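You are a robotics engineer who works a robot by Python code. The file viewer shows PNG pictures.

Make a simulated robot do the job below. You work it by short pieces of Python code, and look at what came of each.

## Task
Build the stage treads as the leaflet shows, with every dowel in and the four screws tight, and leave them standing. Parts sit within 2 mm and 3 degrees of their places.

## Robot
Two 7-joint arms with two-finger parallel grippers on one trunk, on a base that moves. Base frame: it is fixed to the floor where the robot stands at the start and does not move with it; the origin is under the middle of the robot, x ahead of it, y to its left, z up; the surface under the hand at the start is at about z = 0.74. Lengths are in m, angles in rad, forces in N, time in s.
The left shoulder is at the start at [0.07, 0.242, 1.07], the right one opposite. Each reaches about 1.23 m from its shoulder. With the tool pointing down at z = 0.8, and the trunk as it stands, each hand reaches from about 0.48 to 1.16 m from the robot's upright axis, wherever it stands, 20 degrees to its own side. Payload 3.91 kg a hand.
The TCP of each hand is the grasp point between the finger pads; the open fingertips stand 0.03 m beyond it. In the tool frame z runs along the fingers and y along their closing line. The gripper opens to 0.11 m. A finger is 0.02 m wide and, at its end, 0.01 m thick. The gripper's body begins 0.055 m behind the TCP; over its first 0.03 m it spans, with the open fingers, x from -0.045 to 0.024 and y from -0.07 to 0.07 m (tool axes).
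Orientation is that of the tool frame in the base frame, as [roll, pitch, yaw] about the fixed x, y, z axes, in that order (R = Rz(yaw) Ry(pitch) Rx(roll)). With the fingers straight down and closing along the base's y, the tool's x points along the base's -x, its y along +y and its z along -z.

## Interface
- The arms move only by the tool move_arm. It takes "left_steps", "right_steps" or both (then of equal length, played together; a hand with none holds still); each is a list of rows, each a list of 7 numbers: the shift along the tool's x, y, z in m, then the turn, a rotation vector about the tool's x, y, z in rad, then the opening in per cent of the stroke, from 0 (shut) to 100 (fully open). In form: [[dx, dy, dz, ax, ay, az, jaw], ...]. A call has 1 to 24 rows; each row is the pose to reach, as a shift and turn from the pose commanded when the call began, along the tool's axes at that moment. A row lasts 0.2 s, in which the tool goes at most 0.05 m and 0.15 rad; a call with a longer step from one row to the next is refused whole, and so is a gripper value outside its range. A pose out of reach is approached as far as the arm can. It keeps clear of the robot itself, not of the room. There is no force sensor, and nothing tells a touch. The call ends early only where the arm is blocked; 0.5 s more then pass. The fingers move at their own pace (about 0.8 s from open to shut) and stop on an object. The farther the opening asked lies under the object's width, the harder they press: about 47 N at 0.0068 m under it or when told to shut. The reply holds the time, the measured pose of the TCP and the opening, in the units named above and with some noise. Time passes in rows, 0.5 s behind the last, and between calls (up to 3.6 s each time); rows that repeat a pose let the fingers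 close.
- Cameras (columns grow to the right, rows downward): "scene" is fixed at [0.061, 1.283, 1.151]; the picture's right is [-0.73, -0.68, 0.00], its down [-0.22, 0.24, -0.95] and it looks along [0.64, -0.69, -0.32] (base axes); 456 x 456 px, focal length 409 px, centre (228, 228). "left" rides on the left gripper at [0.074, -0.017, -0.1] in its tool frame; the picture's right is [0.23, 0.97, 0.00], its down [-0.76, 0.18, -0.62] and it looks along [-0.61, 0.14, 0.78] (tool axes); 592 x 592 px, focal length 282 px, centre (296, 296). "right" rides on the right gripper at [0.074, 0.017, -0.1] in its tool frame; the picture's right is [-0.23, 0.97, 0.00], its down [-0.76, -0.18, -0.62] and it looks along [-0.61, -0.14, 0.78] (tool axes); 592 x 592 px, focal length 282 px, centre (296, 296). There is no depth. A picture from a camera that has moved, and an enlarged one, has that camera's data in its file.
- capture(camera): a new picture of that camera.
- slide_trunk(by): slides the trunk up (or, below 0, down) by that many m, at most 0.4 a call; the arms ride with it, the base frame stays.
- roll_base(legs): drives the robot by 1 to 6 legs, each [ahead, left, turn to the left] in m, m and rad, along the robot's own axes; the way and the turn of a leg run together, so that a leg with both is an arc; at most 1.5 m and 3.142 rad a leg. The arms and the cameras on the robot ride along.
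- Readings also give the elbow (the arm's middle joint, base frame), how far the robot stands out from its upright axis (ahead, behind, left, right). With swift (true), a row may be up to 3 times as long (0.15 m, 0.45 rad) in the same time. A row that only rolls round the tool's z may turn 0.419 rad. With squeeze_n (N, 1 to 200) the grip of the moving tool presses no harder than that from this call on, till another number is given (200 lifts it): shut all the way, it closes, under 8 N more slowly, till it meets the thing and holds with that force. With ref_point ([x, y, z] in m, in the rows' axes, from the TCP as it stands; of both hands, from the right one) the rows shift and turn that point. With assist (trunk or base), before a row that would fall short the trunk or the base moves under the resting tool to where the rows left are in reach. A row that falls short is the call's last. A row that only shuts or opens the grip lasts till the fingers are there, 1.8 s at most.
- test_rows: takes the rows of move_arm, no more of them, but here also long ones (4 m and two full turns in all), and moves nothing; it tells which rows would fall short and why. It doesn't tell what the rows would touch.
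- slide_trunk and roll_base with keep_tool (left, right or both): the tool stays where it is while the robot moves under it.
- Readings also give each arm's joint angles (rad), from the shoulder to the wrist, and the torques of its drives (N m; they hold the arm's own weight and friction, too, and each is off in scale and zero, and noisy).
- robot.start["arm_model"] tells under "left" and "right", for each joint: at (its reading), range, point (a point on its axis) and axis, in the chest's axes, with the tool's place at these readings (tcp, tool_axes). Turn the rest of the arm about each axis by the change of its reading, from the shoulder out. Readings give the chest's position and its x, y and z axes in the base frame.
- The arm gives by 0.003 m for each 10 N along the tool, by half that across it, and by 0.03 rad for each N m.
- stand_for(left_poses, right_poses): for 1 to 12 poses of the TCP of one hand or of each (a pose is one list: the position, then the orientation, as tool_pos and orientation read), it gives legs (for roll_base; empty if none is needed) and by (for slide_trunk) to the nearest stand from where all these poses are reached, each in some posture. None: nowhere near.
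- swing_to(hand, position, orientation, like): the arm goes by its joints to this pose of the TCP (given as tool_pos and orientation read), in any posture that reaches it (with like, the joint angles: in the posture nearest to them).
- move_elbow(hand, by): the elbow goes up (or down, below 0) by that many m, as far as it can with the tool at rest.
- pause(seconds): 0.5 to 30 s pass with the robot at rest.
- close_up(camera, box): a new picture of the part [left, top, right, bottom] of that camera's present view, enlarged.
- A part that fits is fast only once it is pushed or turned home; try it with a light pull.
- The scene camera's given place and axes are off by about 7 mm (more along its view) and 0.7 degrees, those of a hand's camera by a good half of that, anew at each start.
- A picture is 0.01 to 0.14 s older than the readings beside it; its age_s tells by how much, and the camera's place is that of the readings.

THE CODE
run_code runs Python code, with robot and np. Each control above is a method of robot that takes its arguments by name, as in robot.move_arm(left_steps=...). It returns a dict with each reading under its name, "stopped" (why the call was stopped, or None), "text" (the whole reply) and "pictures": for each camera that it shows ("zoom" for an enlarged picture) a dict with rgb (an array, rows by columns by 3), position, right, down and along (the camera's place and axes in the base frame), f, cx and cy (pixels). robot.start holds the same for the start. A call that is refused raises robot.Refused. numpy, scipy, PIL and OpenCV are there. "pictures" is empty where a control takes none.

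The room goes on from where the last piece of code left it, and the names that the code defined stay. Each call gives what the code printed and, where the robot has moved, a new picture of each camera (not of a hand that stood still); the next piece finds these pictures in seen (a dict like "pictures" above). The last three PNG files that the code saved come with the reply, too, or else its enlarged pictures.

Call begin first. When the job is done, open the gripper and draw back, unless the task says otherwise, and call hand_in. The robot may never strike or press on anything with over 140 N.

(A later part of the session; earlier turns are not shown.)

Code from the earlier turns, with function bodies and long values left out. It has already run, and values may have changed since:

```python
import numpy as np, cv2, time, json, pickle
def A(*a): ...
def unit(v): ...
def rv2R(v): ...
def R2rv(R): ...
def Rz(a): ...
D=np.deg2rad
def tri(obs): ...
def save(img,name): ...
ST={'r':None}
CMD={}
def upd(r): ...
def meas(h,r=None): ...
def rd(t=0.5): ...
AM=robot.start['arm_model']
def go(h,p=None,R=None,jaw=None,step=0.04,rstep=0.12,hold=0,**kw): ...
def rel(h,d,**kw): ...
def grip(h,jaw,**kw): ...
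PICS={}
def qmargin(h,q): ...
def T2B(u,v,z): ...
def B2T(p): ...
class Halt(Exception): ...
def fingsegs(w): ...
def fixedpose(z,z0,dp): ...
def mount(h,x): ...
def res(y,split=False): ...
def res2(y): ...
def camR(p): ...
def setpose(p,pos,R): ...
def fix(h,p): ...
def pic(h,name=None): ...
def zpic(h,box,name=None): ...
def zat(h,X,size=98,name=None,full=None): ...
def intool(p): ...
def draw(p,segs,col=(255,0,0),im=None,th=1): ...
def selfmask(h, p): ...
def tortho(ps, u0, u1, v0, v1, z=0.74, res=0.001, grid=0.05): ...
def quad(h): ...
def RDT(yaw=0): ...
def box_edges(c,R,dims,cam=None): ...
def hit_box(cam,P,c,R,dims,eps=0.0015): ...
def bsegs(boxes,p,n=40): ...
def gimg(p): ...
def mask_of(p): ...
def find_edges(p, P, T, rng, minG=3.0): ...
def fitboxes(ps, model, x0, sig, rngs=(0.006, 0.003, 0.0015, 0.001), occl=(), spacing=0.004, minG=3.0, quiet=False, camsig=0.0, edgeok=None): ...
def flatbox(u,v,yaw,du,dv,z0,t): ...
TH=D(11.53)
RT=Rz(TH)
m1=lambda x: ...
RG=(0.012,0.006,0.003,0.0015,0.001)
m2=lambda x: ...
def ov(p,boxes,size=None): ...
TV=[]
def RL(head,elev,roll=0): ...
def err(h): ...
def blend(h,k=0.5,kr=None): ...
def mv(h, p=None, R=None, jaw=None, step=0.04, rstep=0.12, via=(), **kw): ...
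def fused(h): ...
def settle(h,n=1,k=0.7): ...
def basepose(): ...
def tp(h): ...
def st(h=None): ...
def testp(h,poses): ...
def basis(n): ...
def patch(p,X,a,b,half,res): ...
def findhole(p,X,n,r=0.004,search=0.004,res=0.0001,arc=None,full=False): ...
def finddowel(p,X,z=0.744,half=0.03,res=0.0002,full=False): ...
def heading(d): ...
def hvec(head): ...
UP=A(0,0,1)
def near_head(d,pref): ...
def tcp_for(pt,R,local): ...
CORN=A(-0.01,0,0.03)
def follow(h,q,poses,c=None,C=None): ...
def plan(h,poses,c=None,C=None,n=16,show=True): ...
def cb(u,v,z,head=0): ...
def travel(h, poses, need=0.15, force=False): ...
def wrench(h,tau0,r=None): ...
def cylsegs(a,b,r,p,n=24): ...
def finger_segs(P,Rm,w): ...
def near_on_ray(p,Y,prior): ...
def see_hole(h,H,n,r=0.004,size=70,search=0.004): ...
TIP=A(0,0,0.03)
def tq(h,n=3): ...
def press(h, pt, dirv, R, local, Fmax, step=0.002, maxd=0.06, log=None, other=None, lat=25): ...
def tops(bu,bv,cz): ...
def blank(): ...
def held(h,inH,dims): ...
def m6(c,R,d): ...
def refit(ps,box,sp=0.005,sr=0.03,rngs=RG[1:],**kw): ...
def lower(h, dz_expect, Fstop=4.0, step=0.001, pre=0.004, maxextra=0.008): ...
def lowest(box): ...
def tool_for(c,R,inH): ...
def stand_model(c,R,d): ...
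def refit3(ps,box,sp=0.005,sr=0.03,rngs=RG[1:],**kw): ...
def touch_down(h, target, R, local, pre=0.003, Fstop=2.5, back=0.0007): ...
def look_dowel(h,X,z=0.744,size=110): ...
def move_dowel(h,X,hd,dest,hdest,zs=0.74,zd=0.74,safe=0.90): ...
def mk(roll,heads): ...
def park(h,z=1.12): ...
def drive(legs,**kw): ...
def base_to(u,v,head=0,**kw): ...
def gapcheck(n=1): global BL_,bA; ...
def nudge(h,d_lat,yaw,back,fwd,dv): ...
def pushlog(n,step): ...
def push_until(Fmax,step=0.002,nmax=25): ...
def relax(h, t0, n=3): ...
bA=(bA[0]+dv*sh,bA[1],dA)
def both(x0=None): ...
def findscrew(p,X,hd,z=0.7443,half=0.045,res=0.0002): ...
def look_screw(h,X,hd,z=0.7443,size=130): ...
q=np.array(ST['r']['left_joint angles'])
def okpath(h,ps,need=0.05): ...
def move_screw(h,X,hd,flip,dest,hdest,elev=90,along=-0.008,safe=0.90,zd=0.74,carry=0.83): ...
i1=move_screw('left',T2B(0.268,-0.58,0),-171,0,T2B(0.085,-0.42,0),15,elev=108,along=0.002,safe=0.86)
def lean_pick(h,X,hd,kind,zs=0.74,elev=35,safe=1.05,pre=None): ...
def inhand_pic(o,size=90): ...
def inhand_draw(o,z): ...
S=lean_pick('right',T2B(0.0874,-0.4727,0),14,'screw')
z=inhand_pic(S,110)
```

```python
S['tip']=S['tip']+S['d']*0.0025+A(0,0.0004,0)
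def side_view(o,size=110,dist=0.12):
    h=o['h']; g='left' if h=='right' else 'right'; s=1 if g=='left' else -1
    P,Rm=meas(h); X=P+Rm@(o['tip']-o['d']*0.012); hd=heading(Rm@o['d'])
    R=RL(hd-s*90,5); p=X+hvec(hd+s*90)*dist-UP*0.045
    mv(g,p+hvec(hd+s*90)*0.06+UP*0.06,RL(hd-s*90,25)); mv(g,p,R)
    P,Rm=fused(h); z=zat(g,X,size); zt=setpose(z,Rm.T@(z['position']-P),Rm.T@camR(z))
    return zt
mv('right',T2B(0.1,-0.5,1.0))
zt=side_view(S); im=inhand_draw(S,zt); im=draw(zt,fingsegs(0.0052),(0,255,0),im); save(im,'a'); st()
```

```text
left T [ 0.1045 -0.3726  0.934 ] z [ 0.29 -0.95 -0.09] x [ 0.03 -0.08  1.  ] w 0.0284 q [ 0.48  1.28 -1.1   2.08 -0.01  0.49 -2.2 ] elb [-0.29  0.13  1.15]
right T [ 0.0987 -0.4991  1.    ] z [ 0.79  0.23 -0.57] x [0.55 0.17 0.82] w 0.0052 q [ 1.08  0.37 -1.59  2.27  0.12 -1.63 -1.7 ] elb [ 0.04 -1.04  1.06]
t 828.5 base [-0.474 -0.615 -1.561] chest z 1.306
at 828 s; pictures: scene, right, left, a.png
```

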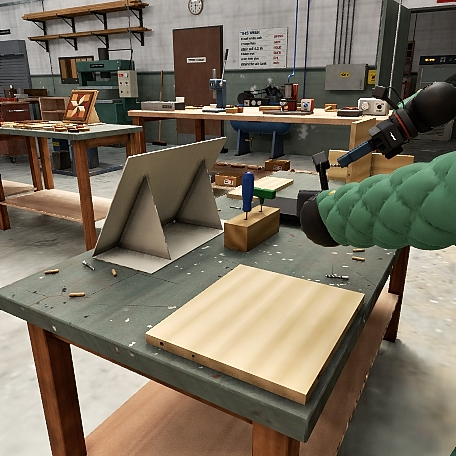

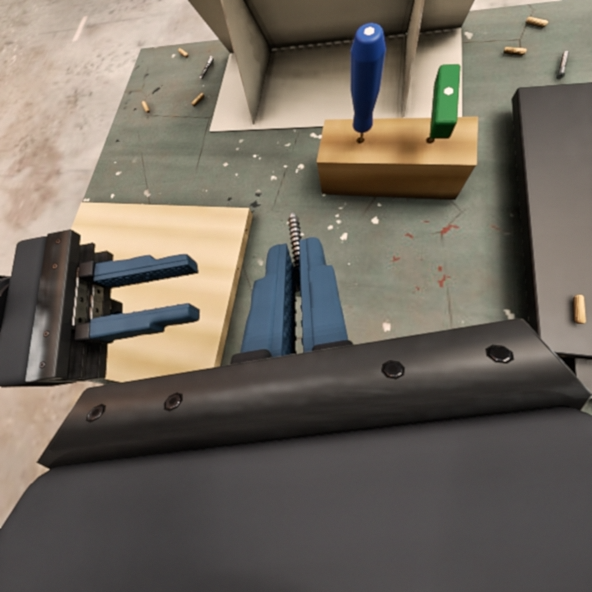

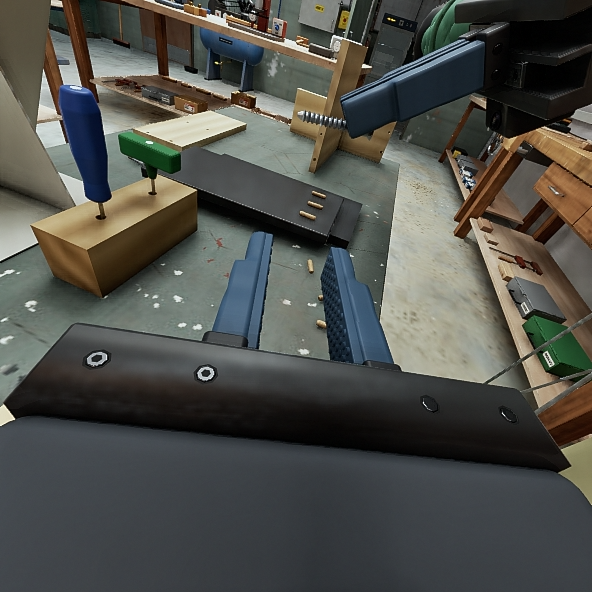

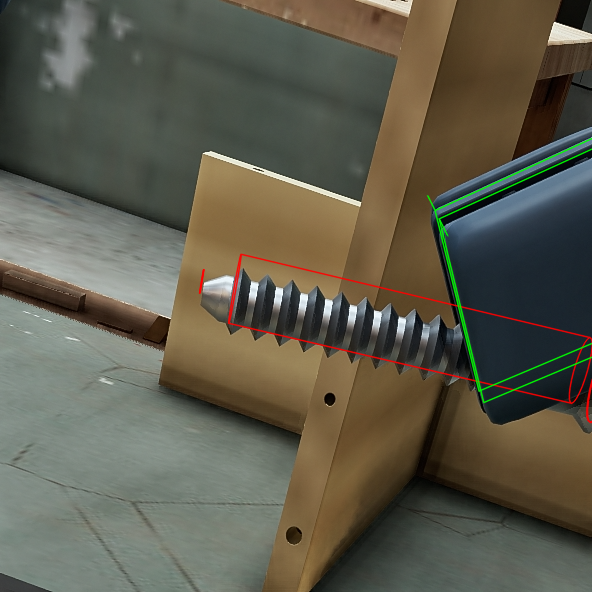

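```python
S['tip']=S['tip']-A(np.cos(D(35)),0,-np.sin(D(35)))*0.0007
def prepose(h,poses,nb,need=0.2):
    # poses are for the base at nb=(u,v,head); bring the arm to poses[0] relative to the present base
    bu,bv,bh=basepose(); Rr_=Rz(D(bh-nb[2])); o1=T2B(nb[0],nb[1],0); o0=T2B(bu,bv,0)
    return travel(h,[(o0+Rr_@(np.array(p)-o1),Rr_@R) for p,R in poses],need=need)
mv('left',CMD['left'][0]+hvec(107)*0.08+UP*0.08,RL(-73,30)); mv('left',T2B(0.12,-0.25,1.12),RL(-60,60))
mv('right',T2B(0.08,-0.7,1.12),RL(17,45))
NB=(-0.45,-1.31,0)
print(prepose('right',[(T2B(0.13,-1.6,1.15),RL(70,45)),(T2B(0.24,-1.55,0.9),RL(90,33)),(T2B(0.24,-1.45,0.86),RL(90,33))],NB))
print(prepose('left',[(T2B(0.13,-0.95,1.15),RL(-60,55)),(T2B(0.24,-0.98,0.85),RL(-90,20)),(T2B(0.24,-1.1,0.80),RL(-90,20))],NB))
base_to(*NB); st(); blank()
```

```text
STOPPED: None
Traceback (most recent call last):
  File "code84", line 7, in <module>
    mv('right',T2B(0.08,-0.7,1.12),RL(17,45))
    ~~^^^^^^^^^^^^^^^^^^^^^^^^^^^^^^^^^^^^^^^
Halt: None
at 834 s; pictures: scene, right, left
```

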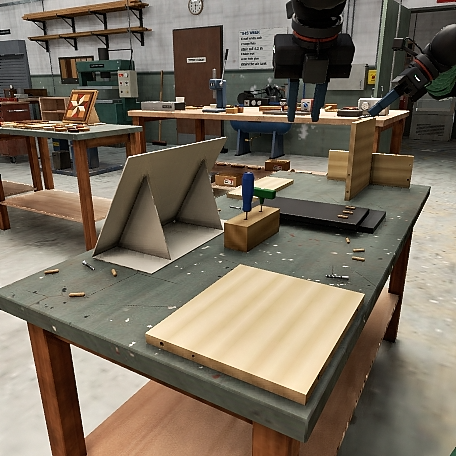

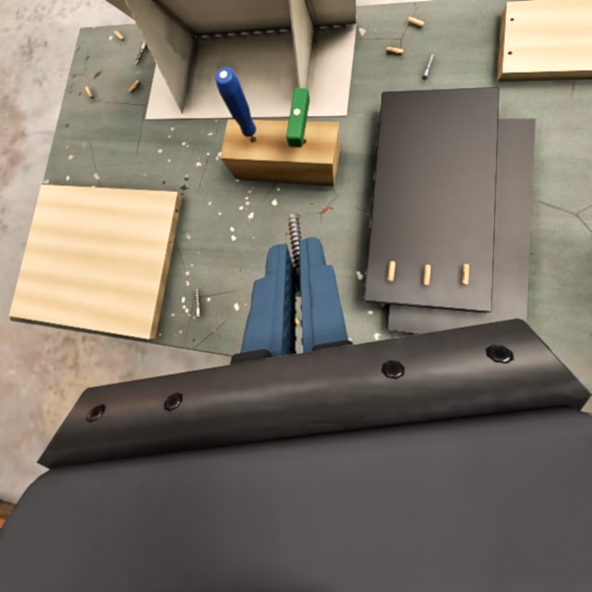

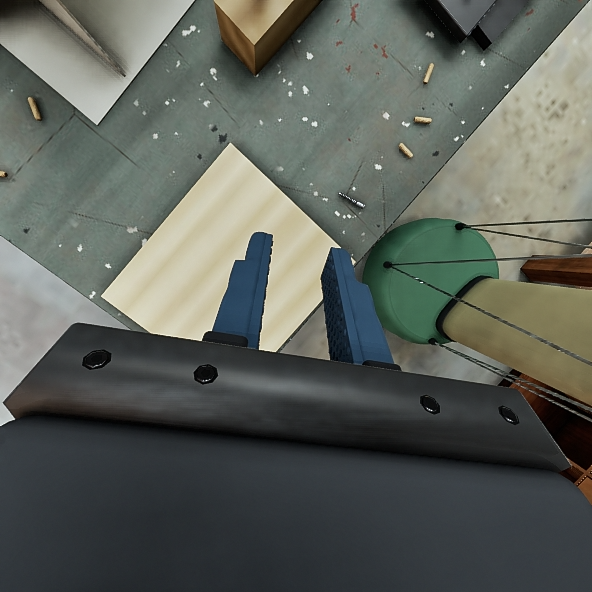

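```python
print([l for l in ST['r']['text'].split('\n') if 'short' in l])
base_to(-0.55,-0.3); NB=(-0.45,-1.31,0)
print(prepose('right',[(T2B(0.17,-1.6,1.17),RL(70,45)),(T2B(0.24,-1.55,0.9),RL(90,33)),(T2B(0.24,-1.45,0.86),RL(90,33))],NB))
print(prepose('left',[(T2B(0.17,-0.95,1.15),RL(-60,55)),(T2B(0.24,-0.98,0.85),RL(-90,20)),(T2B(0.24,-1.1,0.80),RL(-90,20))],NB))
base_to(-0.46,-0.4); base_to(*NB); st(); blank()
```

```text
['right hand out of reach, approached as far as the arm can: row 6 (row 6: joint 4 at its end (1 is at the shoulder); short by 0.037 m and 0.017 rad)']
base [-0.551 -0.304 -0.185]
swung, margin 0.29 every row is in reach
swing
line
base [-0.458 -0.4   -0.014]
base [-0.458 -1.303 -0.644]
left T [ 0.1677 -0.952   1.1513] z [ 0.28 -0.5  -0.82] x [ 0.4  -0.72  0.57] w 0.0284 q [ 1.14  1.43 -1.1   2.22 -1.41  1.06 -0.32] elb [-0.27 -0.53  1.27]
right T [ 0.1598 -1.6015  1.1699] z [ 0.25  0.66 -0.71] x [0.25 0.66 0.71] w 0.0054 q [ 1.21  1.37 -1.16  2.23  1.88 -0.94  2.66] elb [-0.26 -2.07  1.27]
t 856.2 base [-0.458 -1.303 -0.644] chest z 1.3024
at 856 s; pictures: scene, right, left
```

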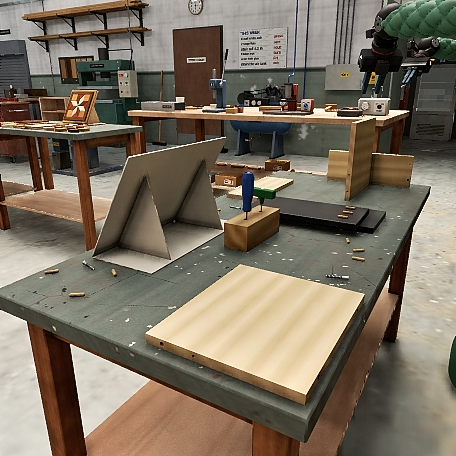

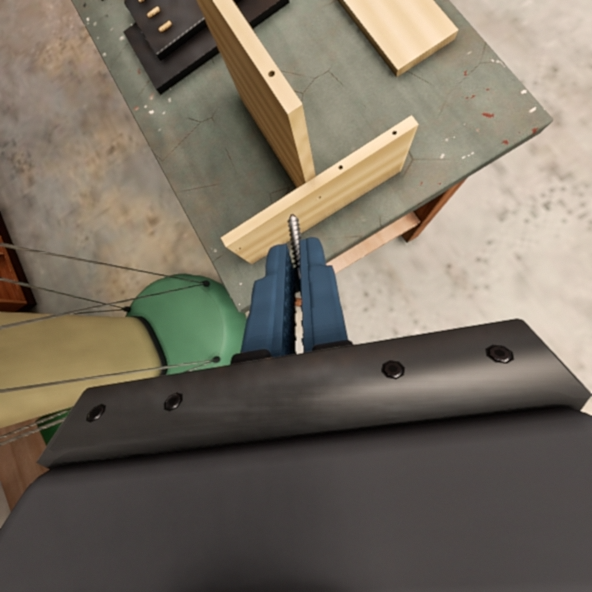

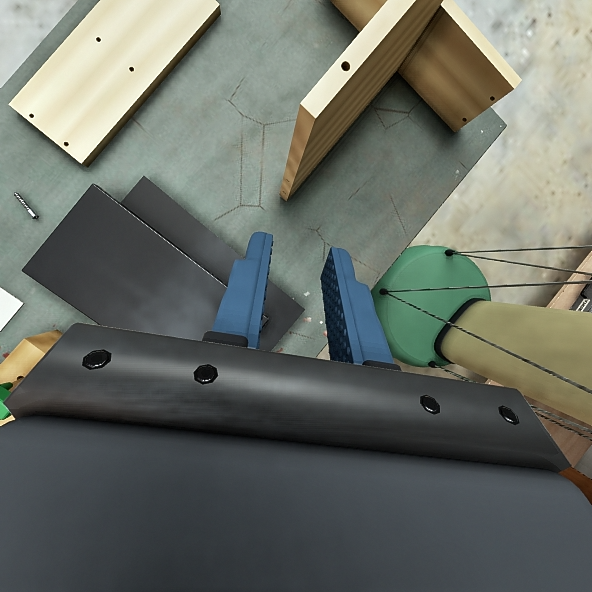

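```python
lib11=r'''
YB=0.1616
PARTS={'A':((0,0,0.141),(0.322,0.018,0.282)),'B':((0,YB,0.141),(0.322,0.018,0.282)),'L':((-0.170,-0.0044,0.066),(0.018,0.350,0.132)),'R':((0.170,-0.0044,0.066),(0.018,0.350,0.132))}
def PP(x,y,z,pose=None): pose=PROD if pose is None else pose; return A(pose[0],pose[1],0.74)+Rz(pose[2])@A(x,y,z)
def PV(x,y,z,pose=None): pose=PROD if pose is None else pose; return Rz(pose[2])@A(x,y,z)
def toP(X,pose=None): pose=PROD if pose is None else pose; return Rz(pose[2]).T@(np.array(X)-A(pose[0],pose[1],0.74))
def pboxes(names,pose=None): pose=PROD if pose is None else pose; return [(PP(*PARTS[n][0],pose),Rz(pose[2]),A(*PARTS[n][1])) for n in names]
def fitprod(ps,names,rngs=RG[1:],sp=0.005,sr=0.02,camsig=0.0007,**kw):
    global PROD
    x=fitboxes(ps,lambda x:pboxes(names,x),PROD,[sp,sp,sr],rngs=rngs,camsig=camsig,quiet=True,**kw)
    print('  prod moved',np.round((RT.T@np.r_[(x-PROD)[:2],0])[:2]*1000,1),round(np.rad2deg(x[2]-PROD[2]),2),'at',np.round(B2T((x[0],x[1],0))[:2],4),round(np.rad2deg(x[2]-TH),2)); PROD=x; return x
def side_hold(h,y,side,z=0.085,elev=20,depth=0.026,edge=0.161,sq=200):
    d=PV(-side,0,0); hd=heading(d); R=RL(hd,elev); P=PP(side*(edge-depth),y,z)
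    mv(h,P-d*0.11+UP*0.08,R,jaw=45); mv(h,P-d*0.085+UP*0.01,R); settle(h); go(h,P-d*0.02,R,step=0.02); settle(h); go(h,P,R,step=0.01)
    w=grip(h,0,squeeze_n=8,hold=4); w=grip(h,0,squeeze_n=sq,hold=2); print('  hold',w,np.round(RT.T@err(h)[0]*1000,1))
def side_release(h,side):
    grip(h,45,hold=2); rel(h,PV(side,0,0)*0.085+UP*0.02,step=0.02,verbose=False); mv(h,CMD[h][0]+UP*0.1+PV(side,0,0)*0.02)
'''
open('/workdir/lib11.py','w').write(lib11); exec(lib11)
PROD=A(bA[0][0],bA[0][1],TH+D(90)); fitprod(quad('left')+quad('right'),'AL')
side_hold('left',0,1)
Hs=PP(-0.179,0,0.098); ins=PV(1,0,0)
def tool_R(o,ins):
    # tool orientation that turns the held part along `ins`, camera on top
    R=RL(heading(ins),35); d=R@o['d']; ax=np.cross(d,ins); return rv2R(ax/max(np.linalg.norm(ax),1e-9)*np.arcsin(min(1,np.linalg.norm(ax))))@R
Ri=tool_R(S,ins); mv('right',tcp_for(Hs-ins*0.08+UP*0.08,Ri,S['tip']),Ri); mv('right',tcp_for(Hs-ins*0.015,Ri,S['tip']),Ri); settle('right')
fitprod(quad('right')+quad('left'),'AL',rngs=RG[2:]); Hs=PP(-0.179,0,0.098)
Hh,sc,z=see_hole('right',Hs,-ins,0.005); P,Rm=z['tool']; print(sc,RT.T@(Hh-Hs)*1000,RT.T@(P+Rm@S['tip']-Hh)*1000)
save(draw(z,cylsegs(Hh,Hh-ins*1e-5,0.005,z)),'a'); st()
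```

```text
prod moved [0.9 0.3] -0.11 at [ 0.2437 -1.2441] 89.89
  hold 0.018 [-1.  -0.9  0.4]
  prod moved [-1.7  0.9] 0.31 at [ 0.242  -1.2432] 90.19
0.6463877 [0.3525 0.3156 0.2169] [  0.7801 -15.5234  -0.9352]
left T [ 0.242  -1.1087  0.8259] z [ 0.   -0.94 -0.34] x [ 0.   -0.34  0.94] w 0.0177 q [ 0.68  0.94 -1.14  1.68 -0.77  0.82 -1.61] elb [-0.15 -0.64  1.04]
right T [ 0.2435 -1.4926  0.8581] z [ 0.    0.84 -0.55] x [0.01 0.55 0.84] w 0.0054 q [ 0.85  0.96 -1.27  1.77  2.08 -0.8   1.86] elb [-0.13 -1.97  1.09]
t 872.2 base [-0.458 -1.303 -0.644] chest z 1.3014
at 872 s; pictures: scene, right, left, a.png
```

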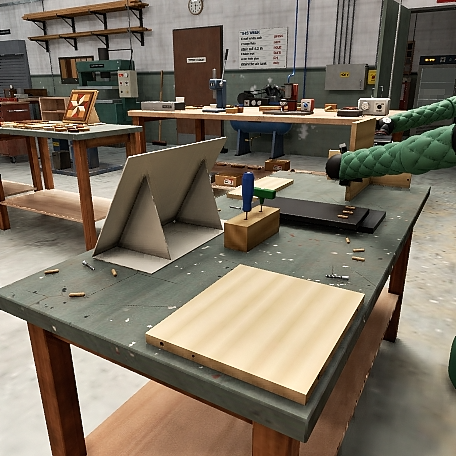

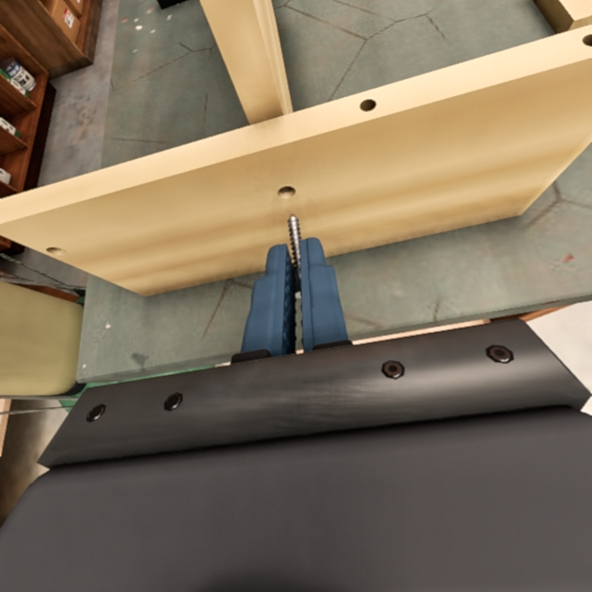

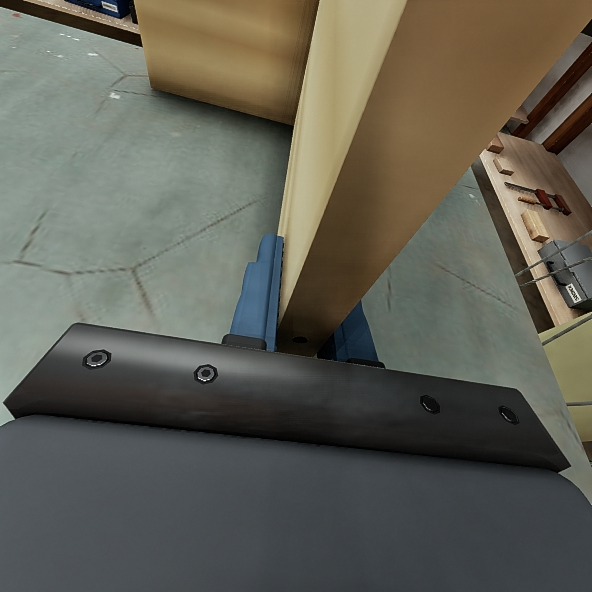

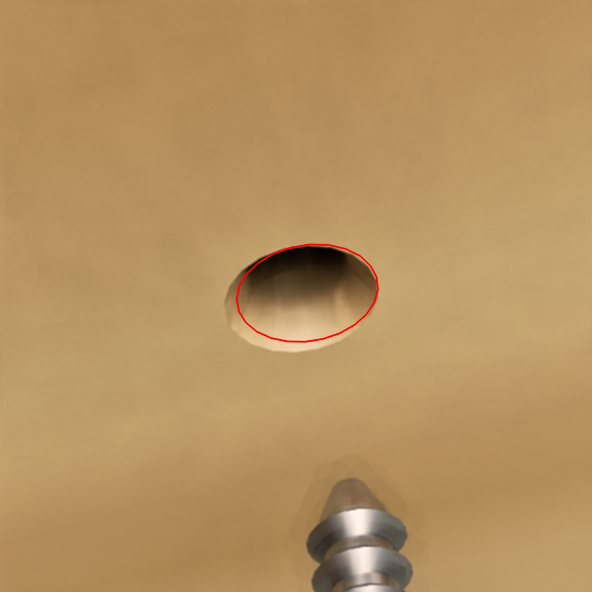

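```python
def feed(o,H,ins,R,depth,Fmax,off=None,start=0.004,step=0.0015,maxover=0.012,quiet=False):
    h=o['h']; off=np.zeros(3) if off is None else off.copy(); iT=RT.T@ins
    t0=tq(h,2); d=-start; log=[]
    while d<depth+maxover:
        d+=step; go(h,tcp_for(H+ins*d+off,R,o['tip']),R,verbose=False,tolp=0.03); P,Rm=meas(h); F=wrench(h,t0); e=P+Rm@o['tip']-H; f=F@iT; Fl=F-f*iT
        log.append('%.1f:%.1f/%.0fN/%.0f'%(d*1000,e@ins*1000,f,np.linalg.norm(Fl)))
        if d>0.002 and np.linalg.norm(Fl)>2.5: off-=RT@Fl*0.00008
        if e@ins>=depth or f>Fmax: break
    if not quiet: print('  feed',' '.join(log))
    return e@ins,f,off,t0
def align(o,H,ins,R,ds=(0.010,0.006,0.004),r=None,off=None):
    h=o['h']; off=np.zeros(3) if off is None else off
    for k,d in enumerate(ds):
        go(h,tcp_for(H-ins*d+off,R,o['tip']),R,verbose=False)
        if r: Hh,sc,z=see_hole(h,H,-ins,r,search=0.003); P,Rm=z['tool']
        else: P,Rm=fused(h); Hh=H; sc=1; z=None
        if sc<0.6: Hh=H
        e=P+Rm@o['tip']-Hh; e-=ins*(e@ins); off=off-e*(0.75 if k==0 else 0.5); print('  align',d,round(float(sc),2),np.round(RT.T@(Hh-H)*1000,1),np.round(RT.T@e*1000,2))
    return off,z
off,_=align(S,Hs,ins,Ri)
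a,f,off,t0=feed(S,Hs,ins,Ri,0.023,10,off)
save(zat('right',Hs,100)['rgb'],'a')
```

```text
align 0.01 1.0 [0. 0. 0.] [ 0.19 -0.   -1.58]
  align 0.006 1.0 [0. 0. 0.] [ 0.96 -0.   -0.58]
  align 0.004 1.0 [0. 0. 0.] [ 0.17 -0.   -0.64]
  feed -2.5:-2.5/0N/1 -1.0:-1.5/-3N/0 0.5:0.8/-2N/2 2.0:2.7/-1N/1 3.5:4.1/-2N/1 5.0:5.8/-1N/1 6.5:6.3/0N/2 8.0:6.4/4N/5 9.5:11.0/-1N/3 11.0:11.6/-1N/1 12.5:14.4/-2N/1 14.0:16.1/0N/4 15.5:16.3/1N/1 17.0:18.0/-1N/1 18.5:18.6/-1N/2 20.0:18.9/3N/4 21.5:21.8/3N/3 23.0:22.3/3N/3 24.5:22.6/7N/3 26.0:22.4/12N/5
at 884 s; pictures: scene, right, a.png
```

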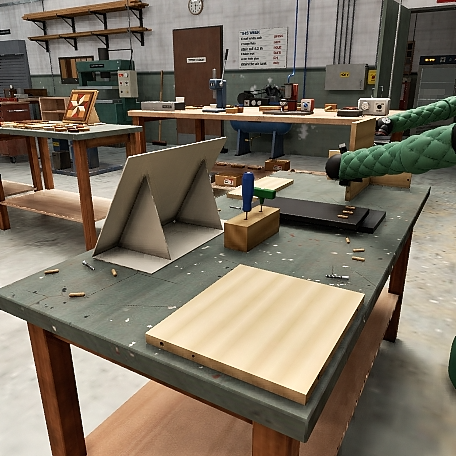

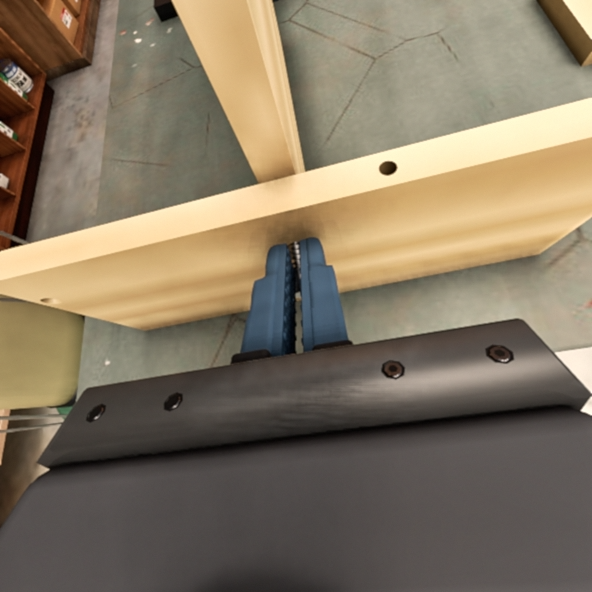

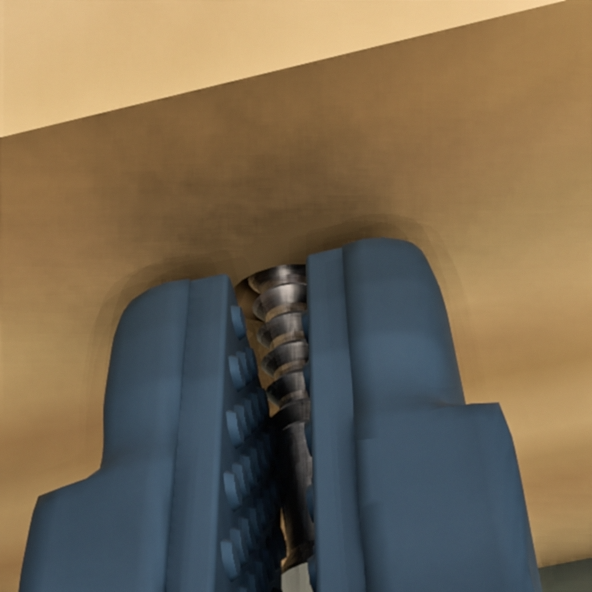

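```python
go('right',tcp_for(Hs+ins*0.0225+off,Ri,S['tip']),Ri,verbose=False); grip('right',25,hold=3); rel('right',-ins*0.04+UP*0.01,step=0.012)
def screw_segs(H,ins,out,p):
    hd=H-ins*out; return cylsegs(hd,hd+ins*1e-5,0.005,p)+cylsegs(hd+ins*0.003,H,0.0035,p)
z1=zat('right',Hs-ins*0.015,100)
Rv=RL(heading(ins),0); mv('right',Hs-ins*0.12-UP*0.035,Rv); z2=zat('right',Hs-ins*0.028,50)
save(np.hstack([draw(z,screw_segs(Hs,ins,0.029,z)) for z in(z1,z2)]),'a')
```

```text
at 890 s; pictures: scene, right, a.png
```

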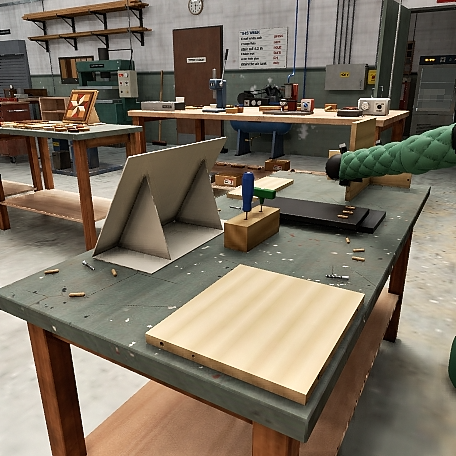

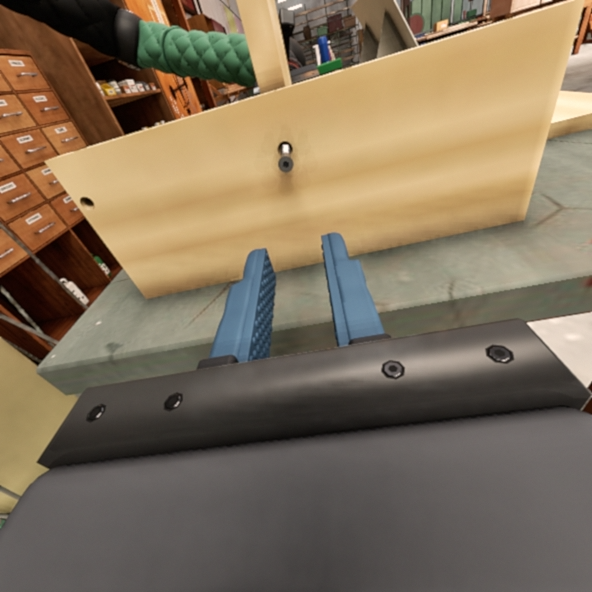

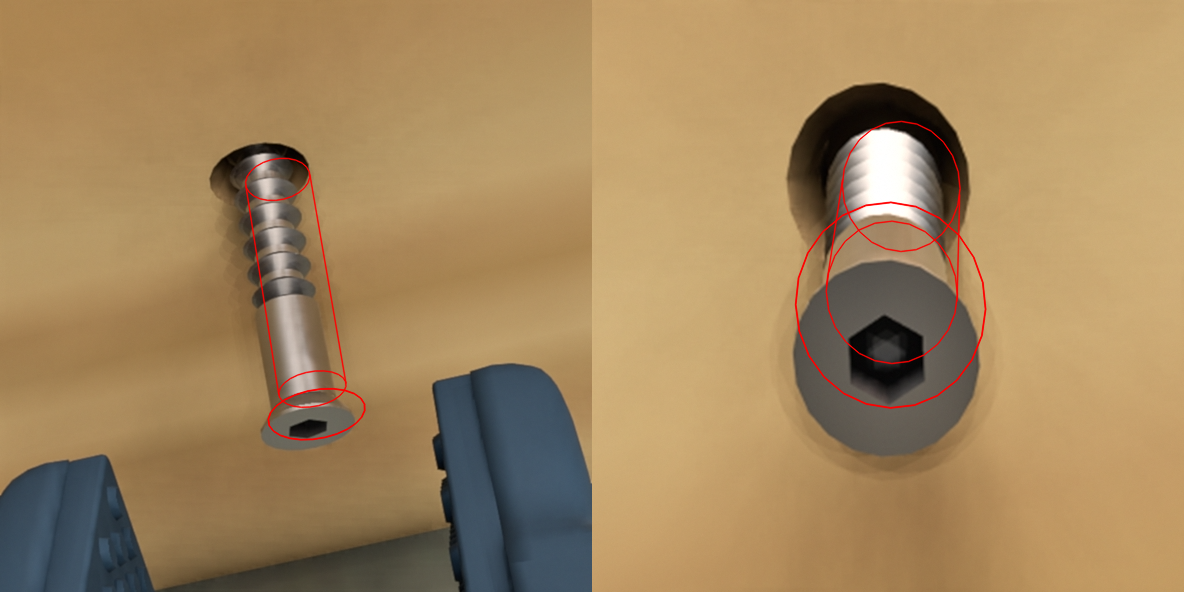

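```python
mv('right',CMD['right'][0]-ins*0.03+UP*0.12,RL(90,30)); mv('right',T2B(0.16,-1.6,1.17),RL(70,50))
side_release('left',1); mv('left',T2B(0.17,-0.95,1.15),RL(-60,55))
base_to(-0.47,-0.45)
XT=T2B(0.3596,-0.5937,0.8753); R=RL(90,90)
ps=[(T2B(0.25,-0.62,1.12),R),(XT+UP*0.1,R),(XT,R)]; print(travel('right',ps))
mv('right',T2B(0.33,-0.62,1.0),R,jaw=100); KV=[zat('right',XT-UP*0.02,200)]
mv('right',T2B(0.3596,-0.60,0.99),R); KV.append(zat('right',XT-UP*0.02,200)); st('right')
KB=(XT-UP*0.012,RT,A(0.08,0.016,0.024))
save(np.hstack([ov(z,[KB]) for z in KV]),'a')
```

```text
base [-0.478 -0.446  0.158]
line
right T [ 0.3606 -0.5991  0.9893] z [ 0. -0. -1.] x [0.01 1.   0.  ] w 0.1099 q [ 1.22  0.64 -1.28  1.63  1.29 -1.65  2.52] elb [ 0.03 -0.98  1.15]
t 909.3 base [-0.477 -0.446  0.158] chest z 1.3033
at 909 s; pictures: scene, right, left, a.png
```

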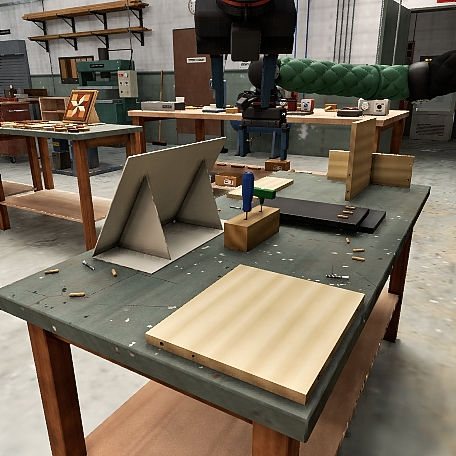

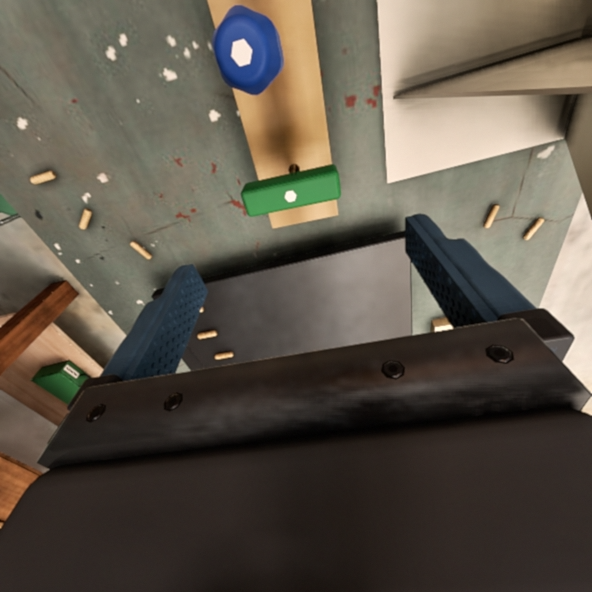

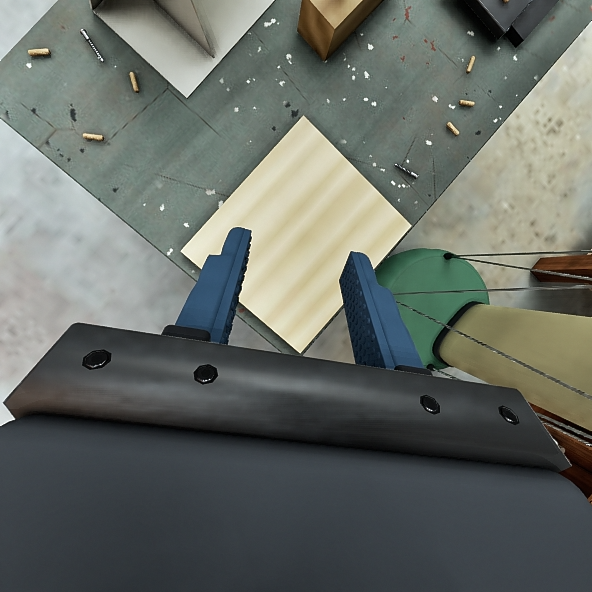

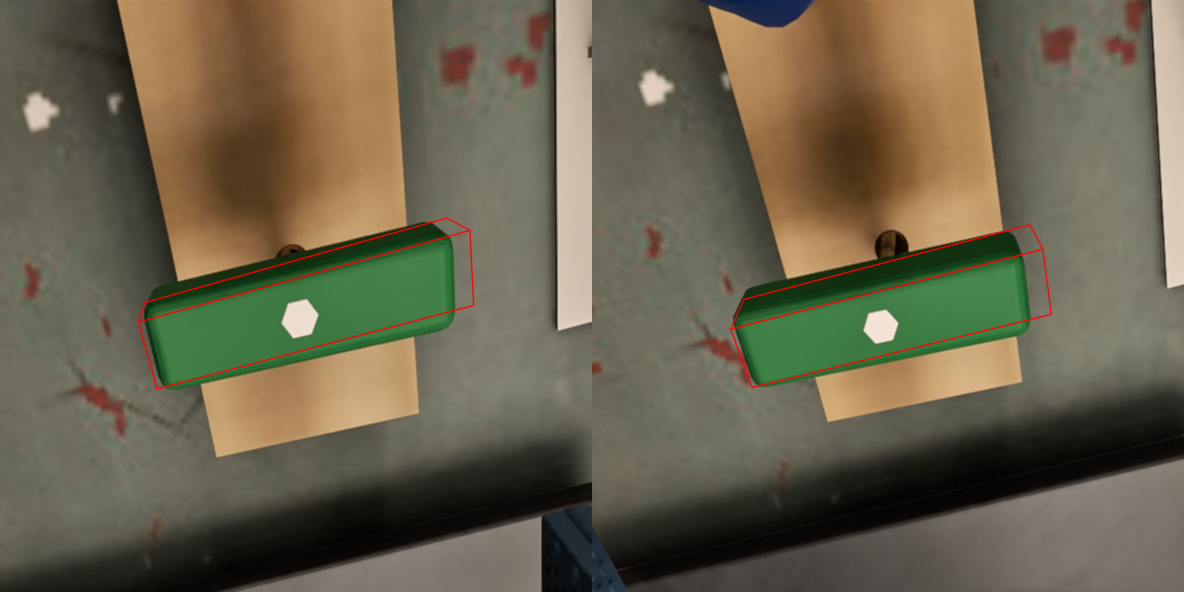

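```python
XT,e=tri([(KV[0],300,319),(KV[1],881-592,327),(fix('left',PICS['t_top']) if False else PICS['t_top'],1483-1184,288),(TV[0],201,310)]); print(B2T(XT),e)
XH,e=tri([(KV[1],891-592,246),(TV[0],220,197),(TV[1],819-592,199)]); print(B2T(XH),e)
XH2,e=tri([(TV[0],368,229),(TV[1],980-592,232)]); print(B2T(XH2),e)
KB=(XT-UP*0.011,RT@Rz(D(-1)),A(0.075,0.02,0.022))
m=lambda x:[(KB[0]+x[:3],rv2R(x[3:6])@KB[1],KB[2]+x[6:9])]
x=fitboxes(KV+[PICS['t_top'],TV[0]],m,np.zeros(9),[.002]*3+[.04]*3+[.003]*3,rngs=(0.003,0.002,0.0015),camsig=0.001,spacing=0.002); KB=m(x)[0]; print(B2T(KB[0]),np.rad2deg(R2rv(RT.T@KB[1])),KB[2])
save(np.hstack([ov(z,[KB]) for z in (KV[1],PICS['t_top'],TV[0])]),'a')
```

```text
[ 0.3575 -0.5939  0.8758] [array([-2.6, -1.6]), array([ 1.7, -1.7]), array([-3.8,  0.3]), array([-0.4,  0.2])]
[ 0.3603 -0.5923  0.8102] [array([0.7, 1. ]), array([0.9, 1.2]), array([-0.4, -1.4])]
[ 0.3646 -0.5076  0.809 ] [array([-0. ,  0.2]), array([ 0. , -0.2])]
fit n 522 med mm 0.112 sd [0.6  0.5  0.87 4.64 4.31 1.76 0.36 0.11 0.32]
[ 0.3577 -0.594   0.8631] [ 1.3975 -1.3984 -1.7388] [0.0747 0.0202 0.0217]
at 909 s; pictures: a.png
```

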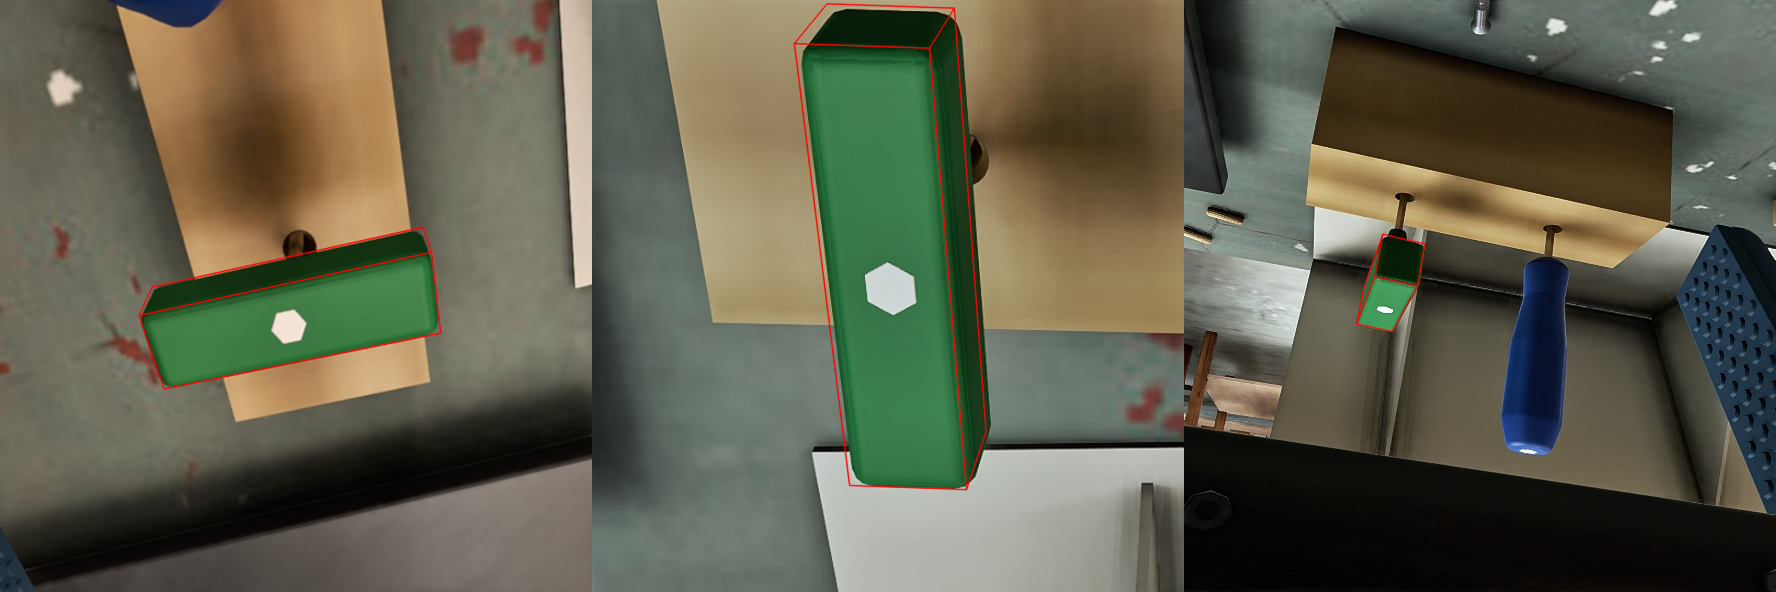

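```python
Rk=KB[1]@RT.T@RL(90,90); Pk=KB[0]+KB[1][:,2]*0.008; KEYHOME=(Pk.copy(),Rk.copy())
mv('right',Pk+KB[1][:,2]*0.07,Rk,jaw=90); settle('right'); go('right',Pk+KB[1][:,2]*0.02,Rk,step=0.015); settle('right'); go('right',Pk,Rk,step=0.01); settle('right')
print(grip('right',0,squeeze_n=10,hold=4),grip('right',0,squeeze_n=200,hold=2)); P,Rm=fused('right'); print(RT.T@(P-Pk)*1000,R2rv(Rm@Rk.T))
t0=tq('right',2)
for i in range(5):
    rel('right',KB[1][:,2]*0.018,step=0.006,verbose=False); print(np.round(wrench('right',t0),1))
mv('right',CMD['right'][0]+UP*0.06)
f=pic('right'); P,Rm=f['tool']; zk=intool(zat('right',P+Rm@A(0,0,0.09),160,full=f))
save(draw(zk,[((0,0,0.02),(0,0,0.16))]+[((0,-.005,s),(0,.005,s)) for s in(0.08,0.1,0.12,0.14)]),'a')
```

```text
0.0758 0.0753
[0.4244 1.5873 1.0205] [-0.004   0.0003 -0.0009]
[-0.9  2.2 -1.4]
[ 1.2  0.  -0.5]
[ 1.1  2.4 -0.6]
[ 1.6 -0.3 -1.7]
[ 1.   0.8 -1.7]
at 926 s; pictures: scene, right, a.png
```

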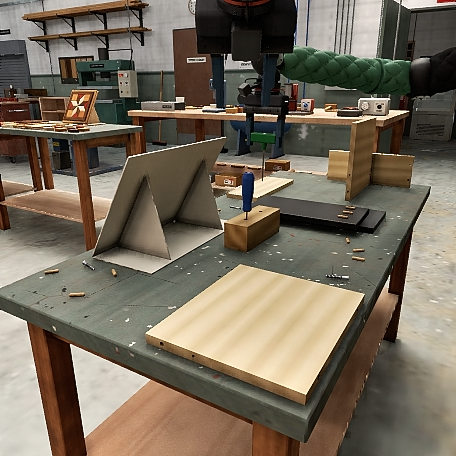

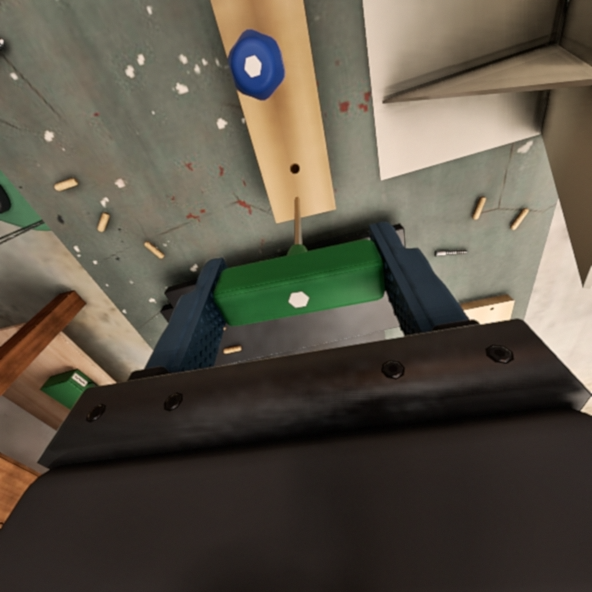

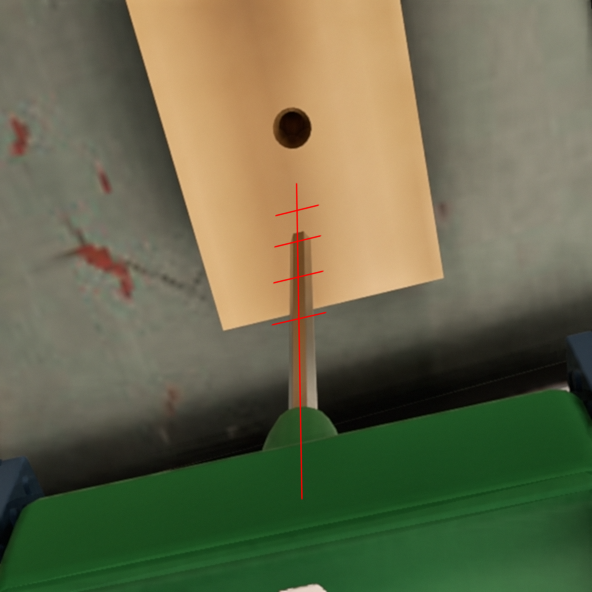

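```python
mv('right',T2B(0.15,-0.6,1.08),RL(90,90)); Xk=T2B(0.15,-0.6,0.96)
R=RL(-90,5); p=Xk+hvec(90)*0.13-UP*0.04
mv('left',p+hvec(90)*0.12+UP*0.1,RL(-90,25)); mv('left',p,R)
KS=[]
for hd in(90,180,270):
    mv('right',None,RL(hd,90)); settle('right'); P,Rm=fused('right'); z=zat('left',Xk+UP*0.015,98); KS.append(setpose(z,Rm.T@(z['position']-P),Rm.T@camR(z)))
save(np.hstack([draw(z,[((0,0,0.02),(0,0,0.16))]+[((0,-.003,s),(0,.003,s)) for s in(0.11,0.12,0.13)]+[((-.003,0,s),(.003,0,s)) for s in(0.11,0.12,0.13)]) for z in KS]),'a'); st()
```

```text
left T [ 0.1503 -0.4699  0.9209] z [-0.   -1.   -0.09] x [-0.   -0.09  1.  ] w 0.05 q [ 0.56  0.7  -1.01  1.91 -0.97  0.61 -1.36] elb [-0.16  0.12  0.95]
right T [ 0.1504 -0.5996  1.0804] z [-0. -0. -1.] x [ 0. -1.  0.] w 0.0752 q [ 1.33  0.84 -1.35  2.17  1.46 -1.69 -0.27] elb [-0.03 -1.07  1.22]
t 944.3 base [-0.477 -0.446  0.158] chest z 1.3015
at 944 s; pictures: scene, right, left, a.png
```

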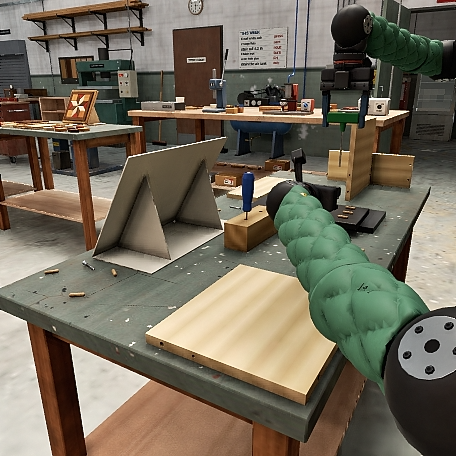

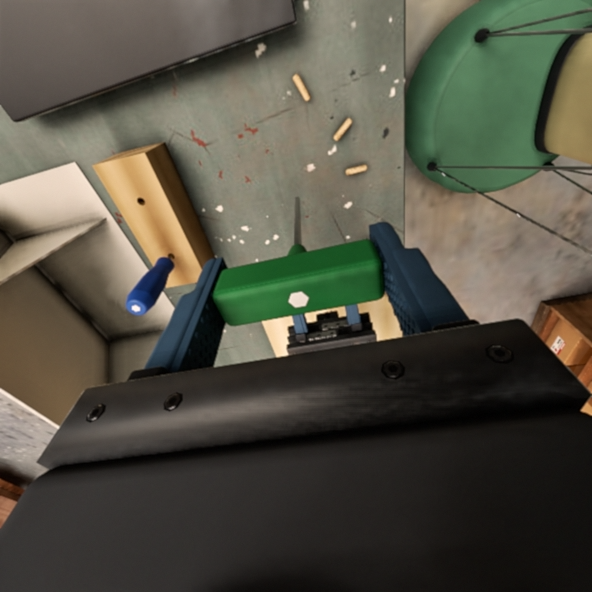

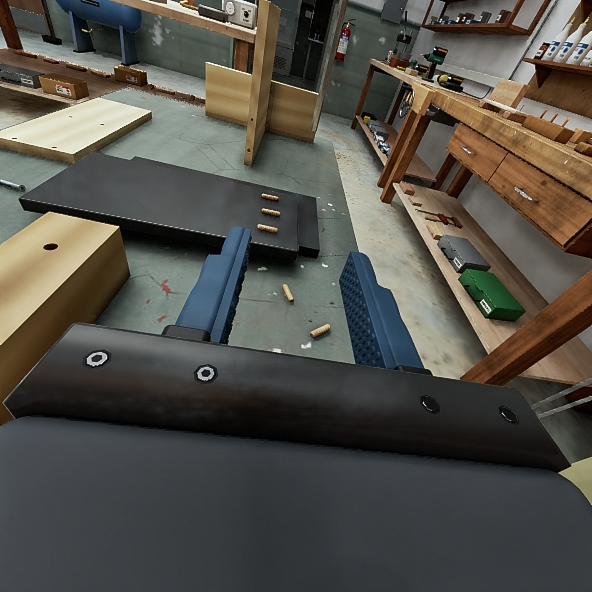

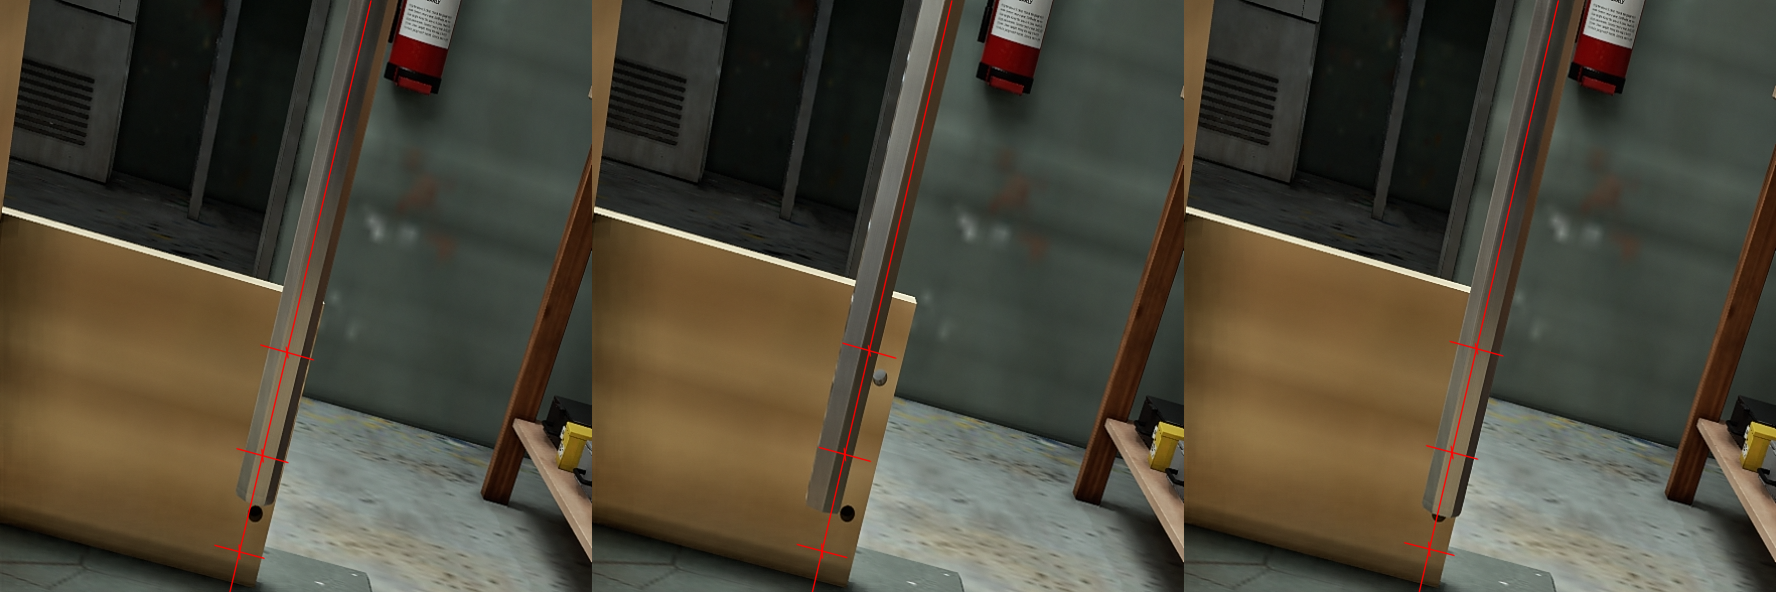

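```python
mv('left',p+hvec(90)*0.15+UP*0.15,RL(-80,35))
mv('right',T2B(0.2,-0.8,1.0),RL(200,90)); rd()
f=pic('right'); P,Rm=f['tool']; zk2=intool(zat('right',P+Rm@A(0,0,0.105),60,full=f))
def hexsegs(tip,d,ref,ang,L=0.05,r=0.00231):
    e1=unit(ref-d*(ref@d)); e2=np.cross(d,e1); V=[r*(np.cos(ang+k*np.pi/3)*e1+np.sin(ang+k*np.pi/3)*e2) for k in range(6)]
    return [(tip+V[k],tip+V[(k+1)%6]) for k in range(6)]+[(tip+v,tip+v-d*L) for v in V]
print(tri([(KS[0],254,502),(KS[1],824-592,510),(KS[2],1440-1184,513)]))
KEY=dict(h='right',tip=A(-0.0016,0.0002,0.1255),d=unit([-0.0016,0.0002,0.1175]))
save(np.hstack([zk2['rgb'],draw(zk2,hexsegs(KEY['tip'],KEY['d'],A(0,1,0),0))]),'a'); print(zk2['f'],zk2['cx'],zk2['cy'])
```

```text
(array([-0.0011, -0.0001,  0.1256]), [array([-3.9,  5.6]), array([-1. , -3.7]), array([-1.1, -3.7])])
2784.6 296.0 1184.0
at 950 s; pictures: scene, right, left, a.png
```

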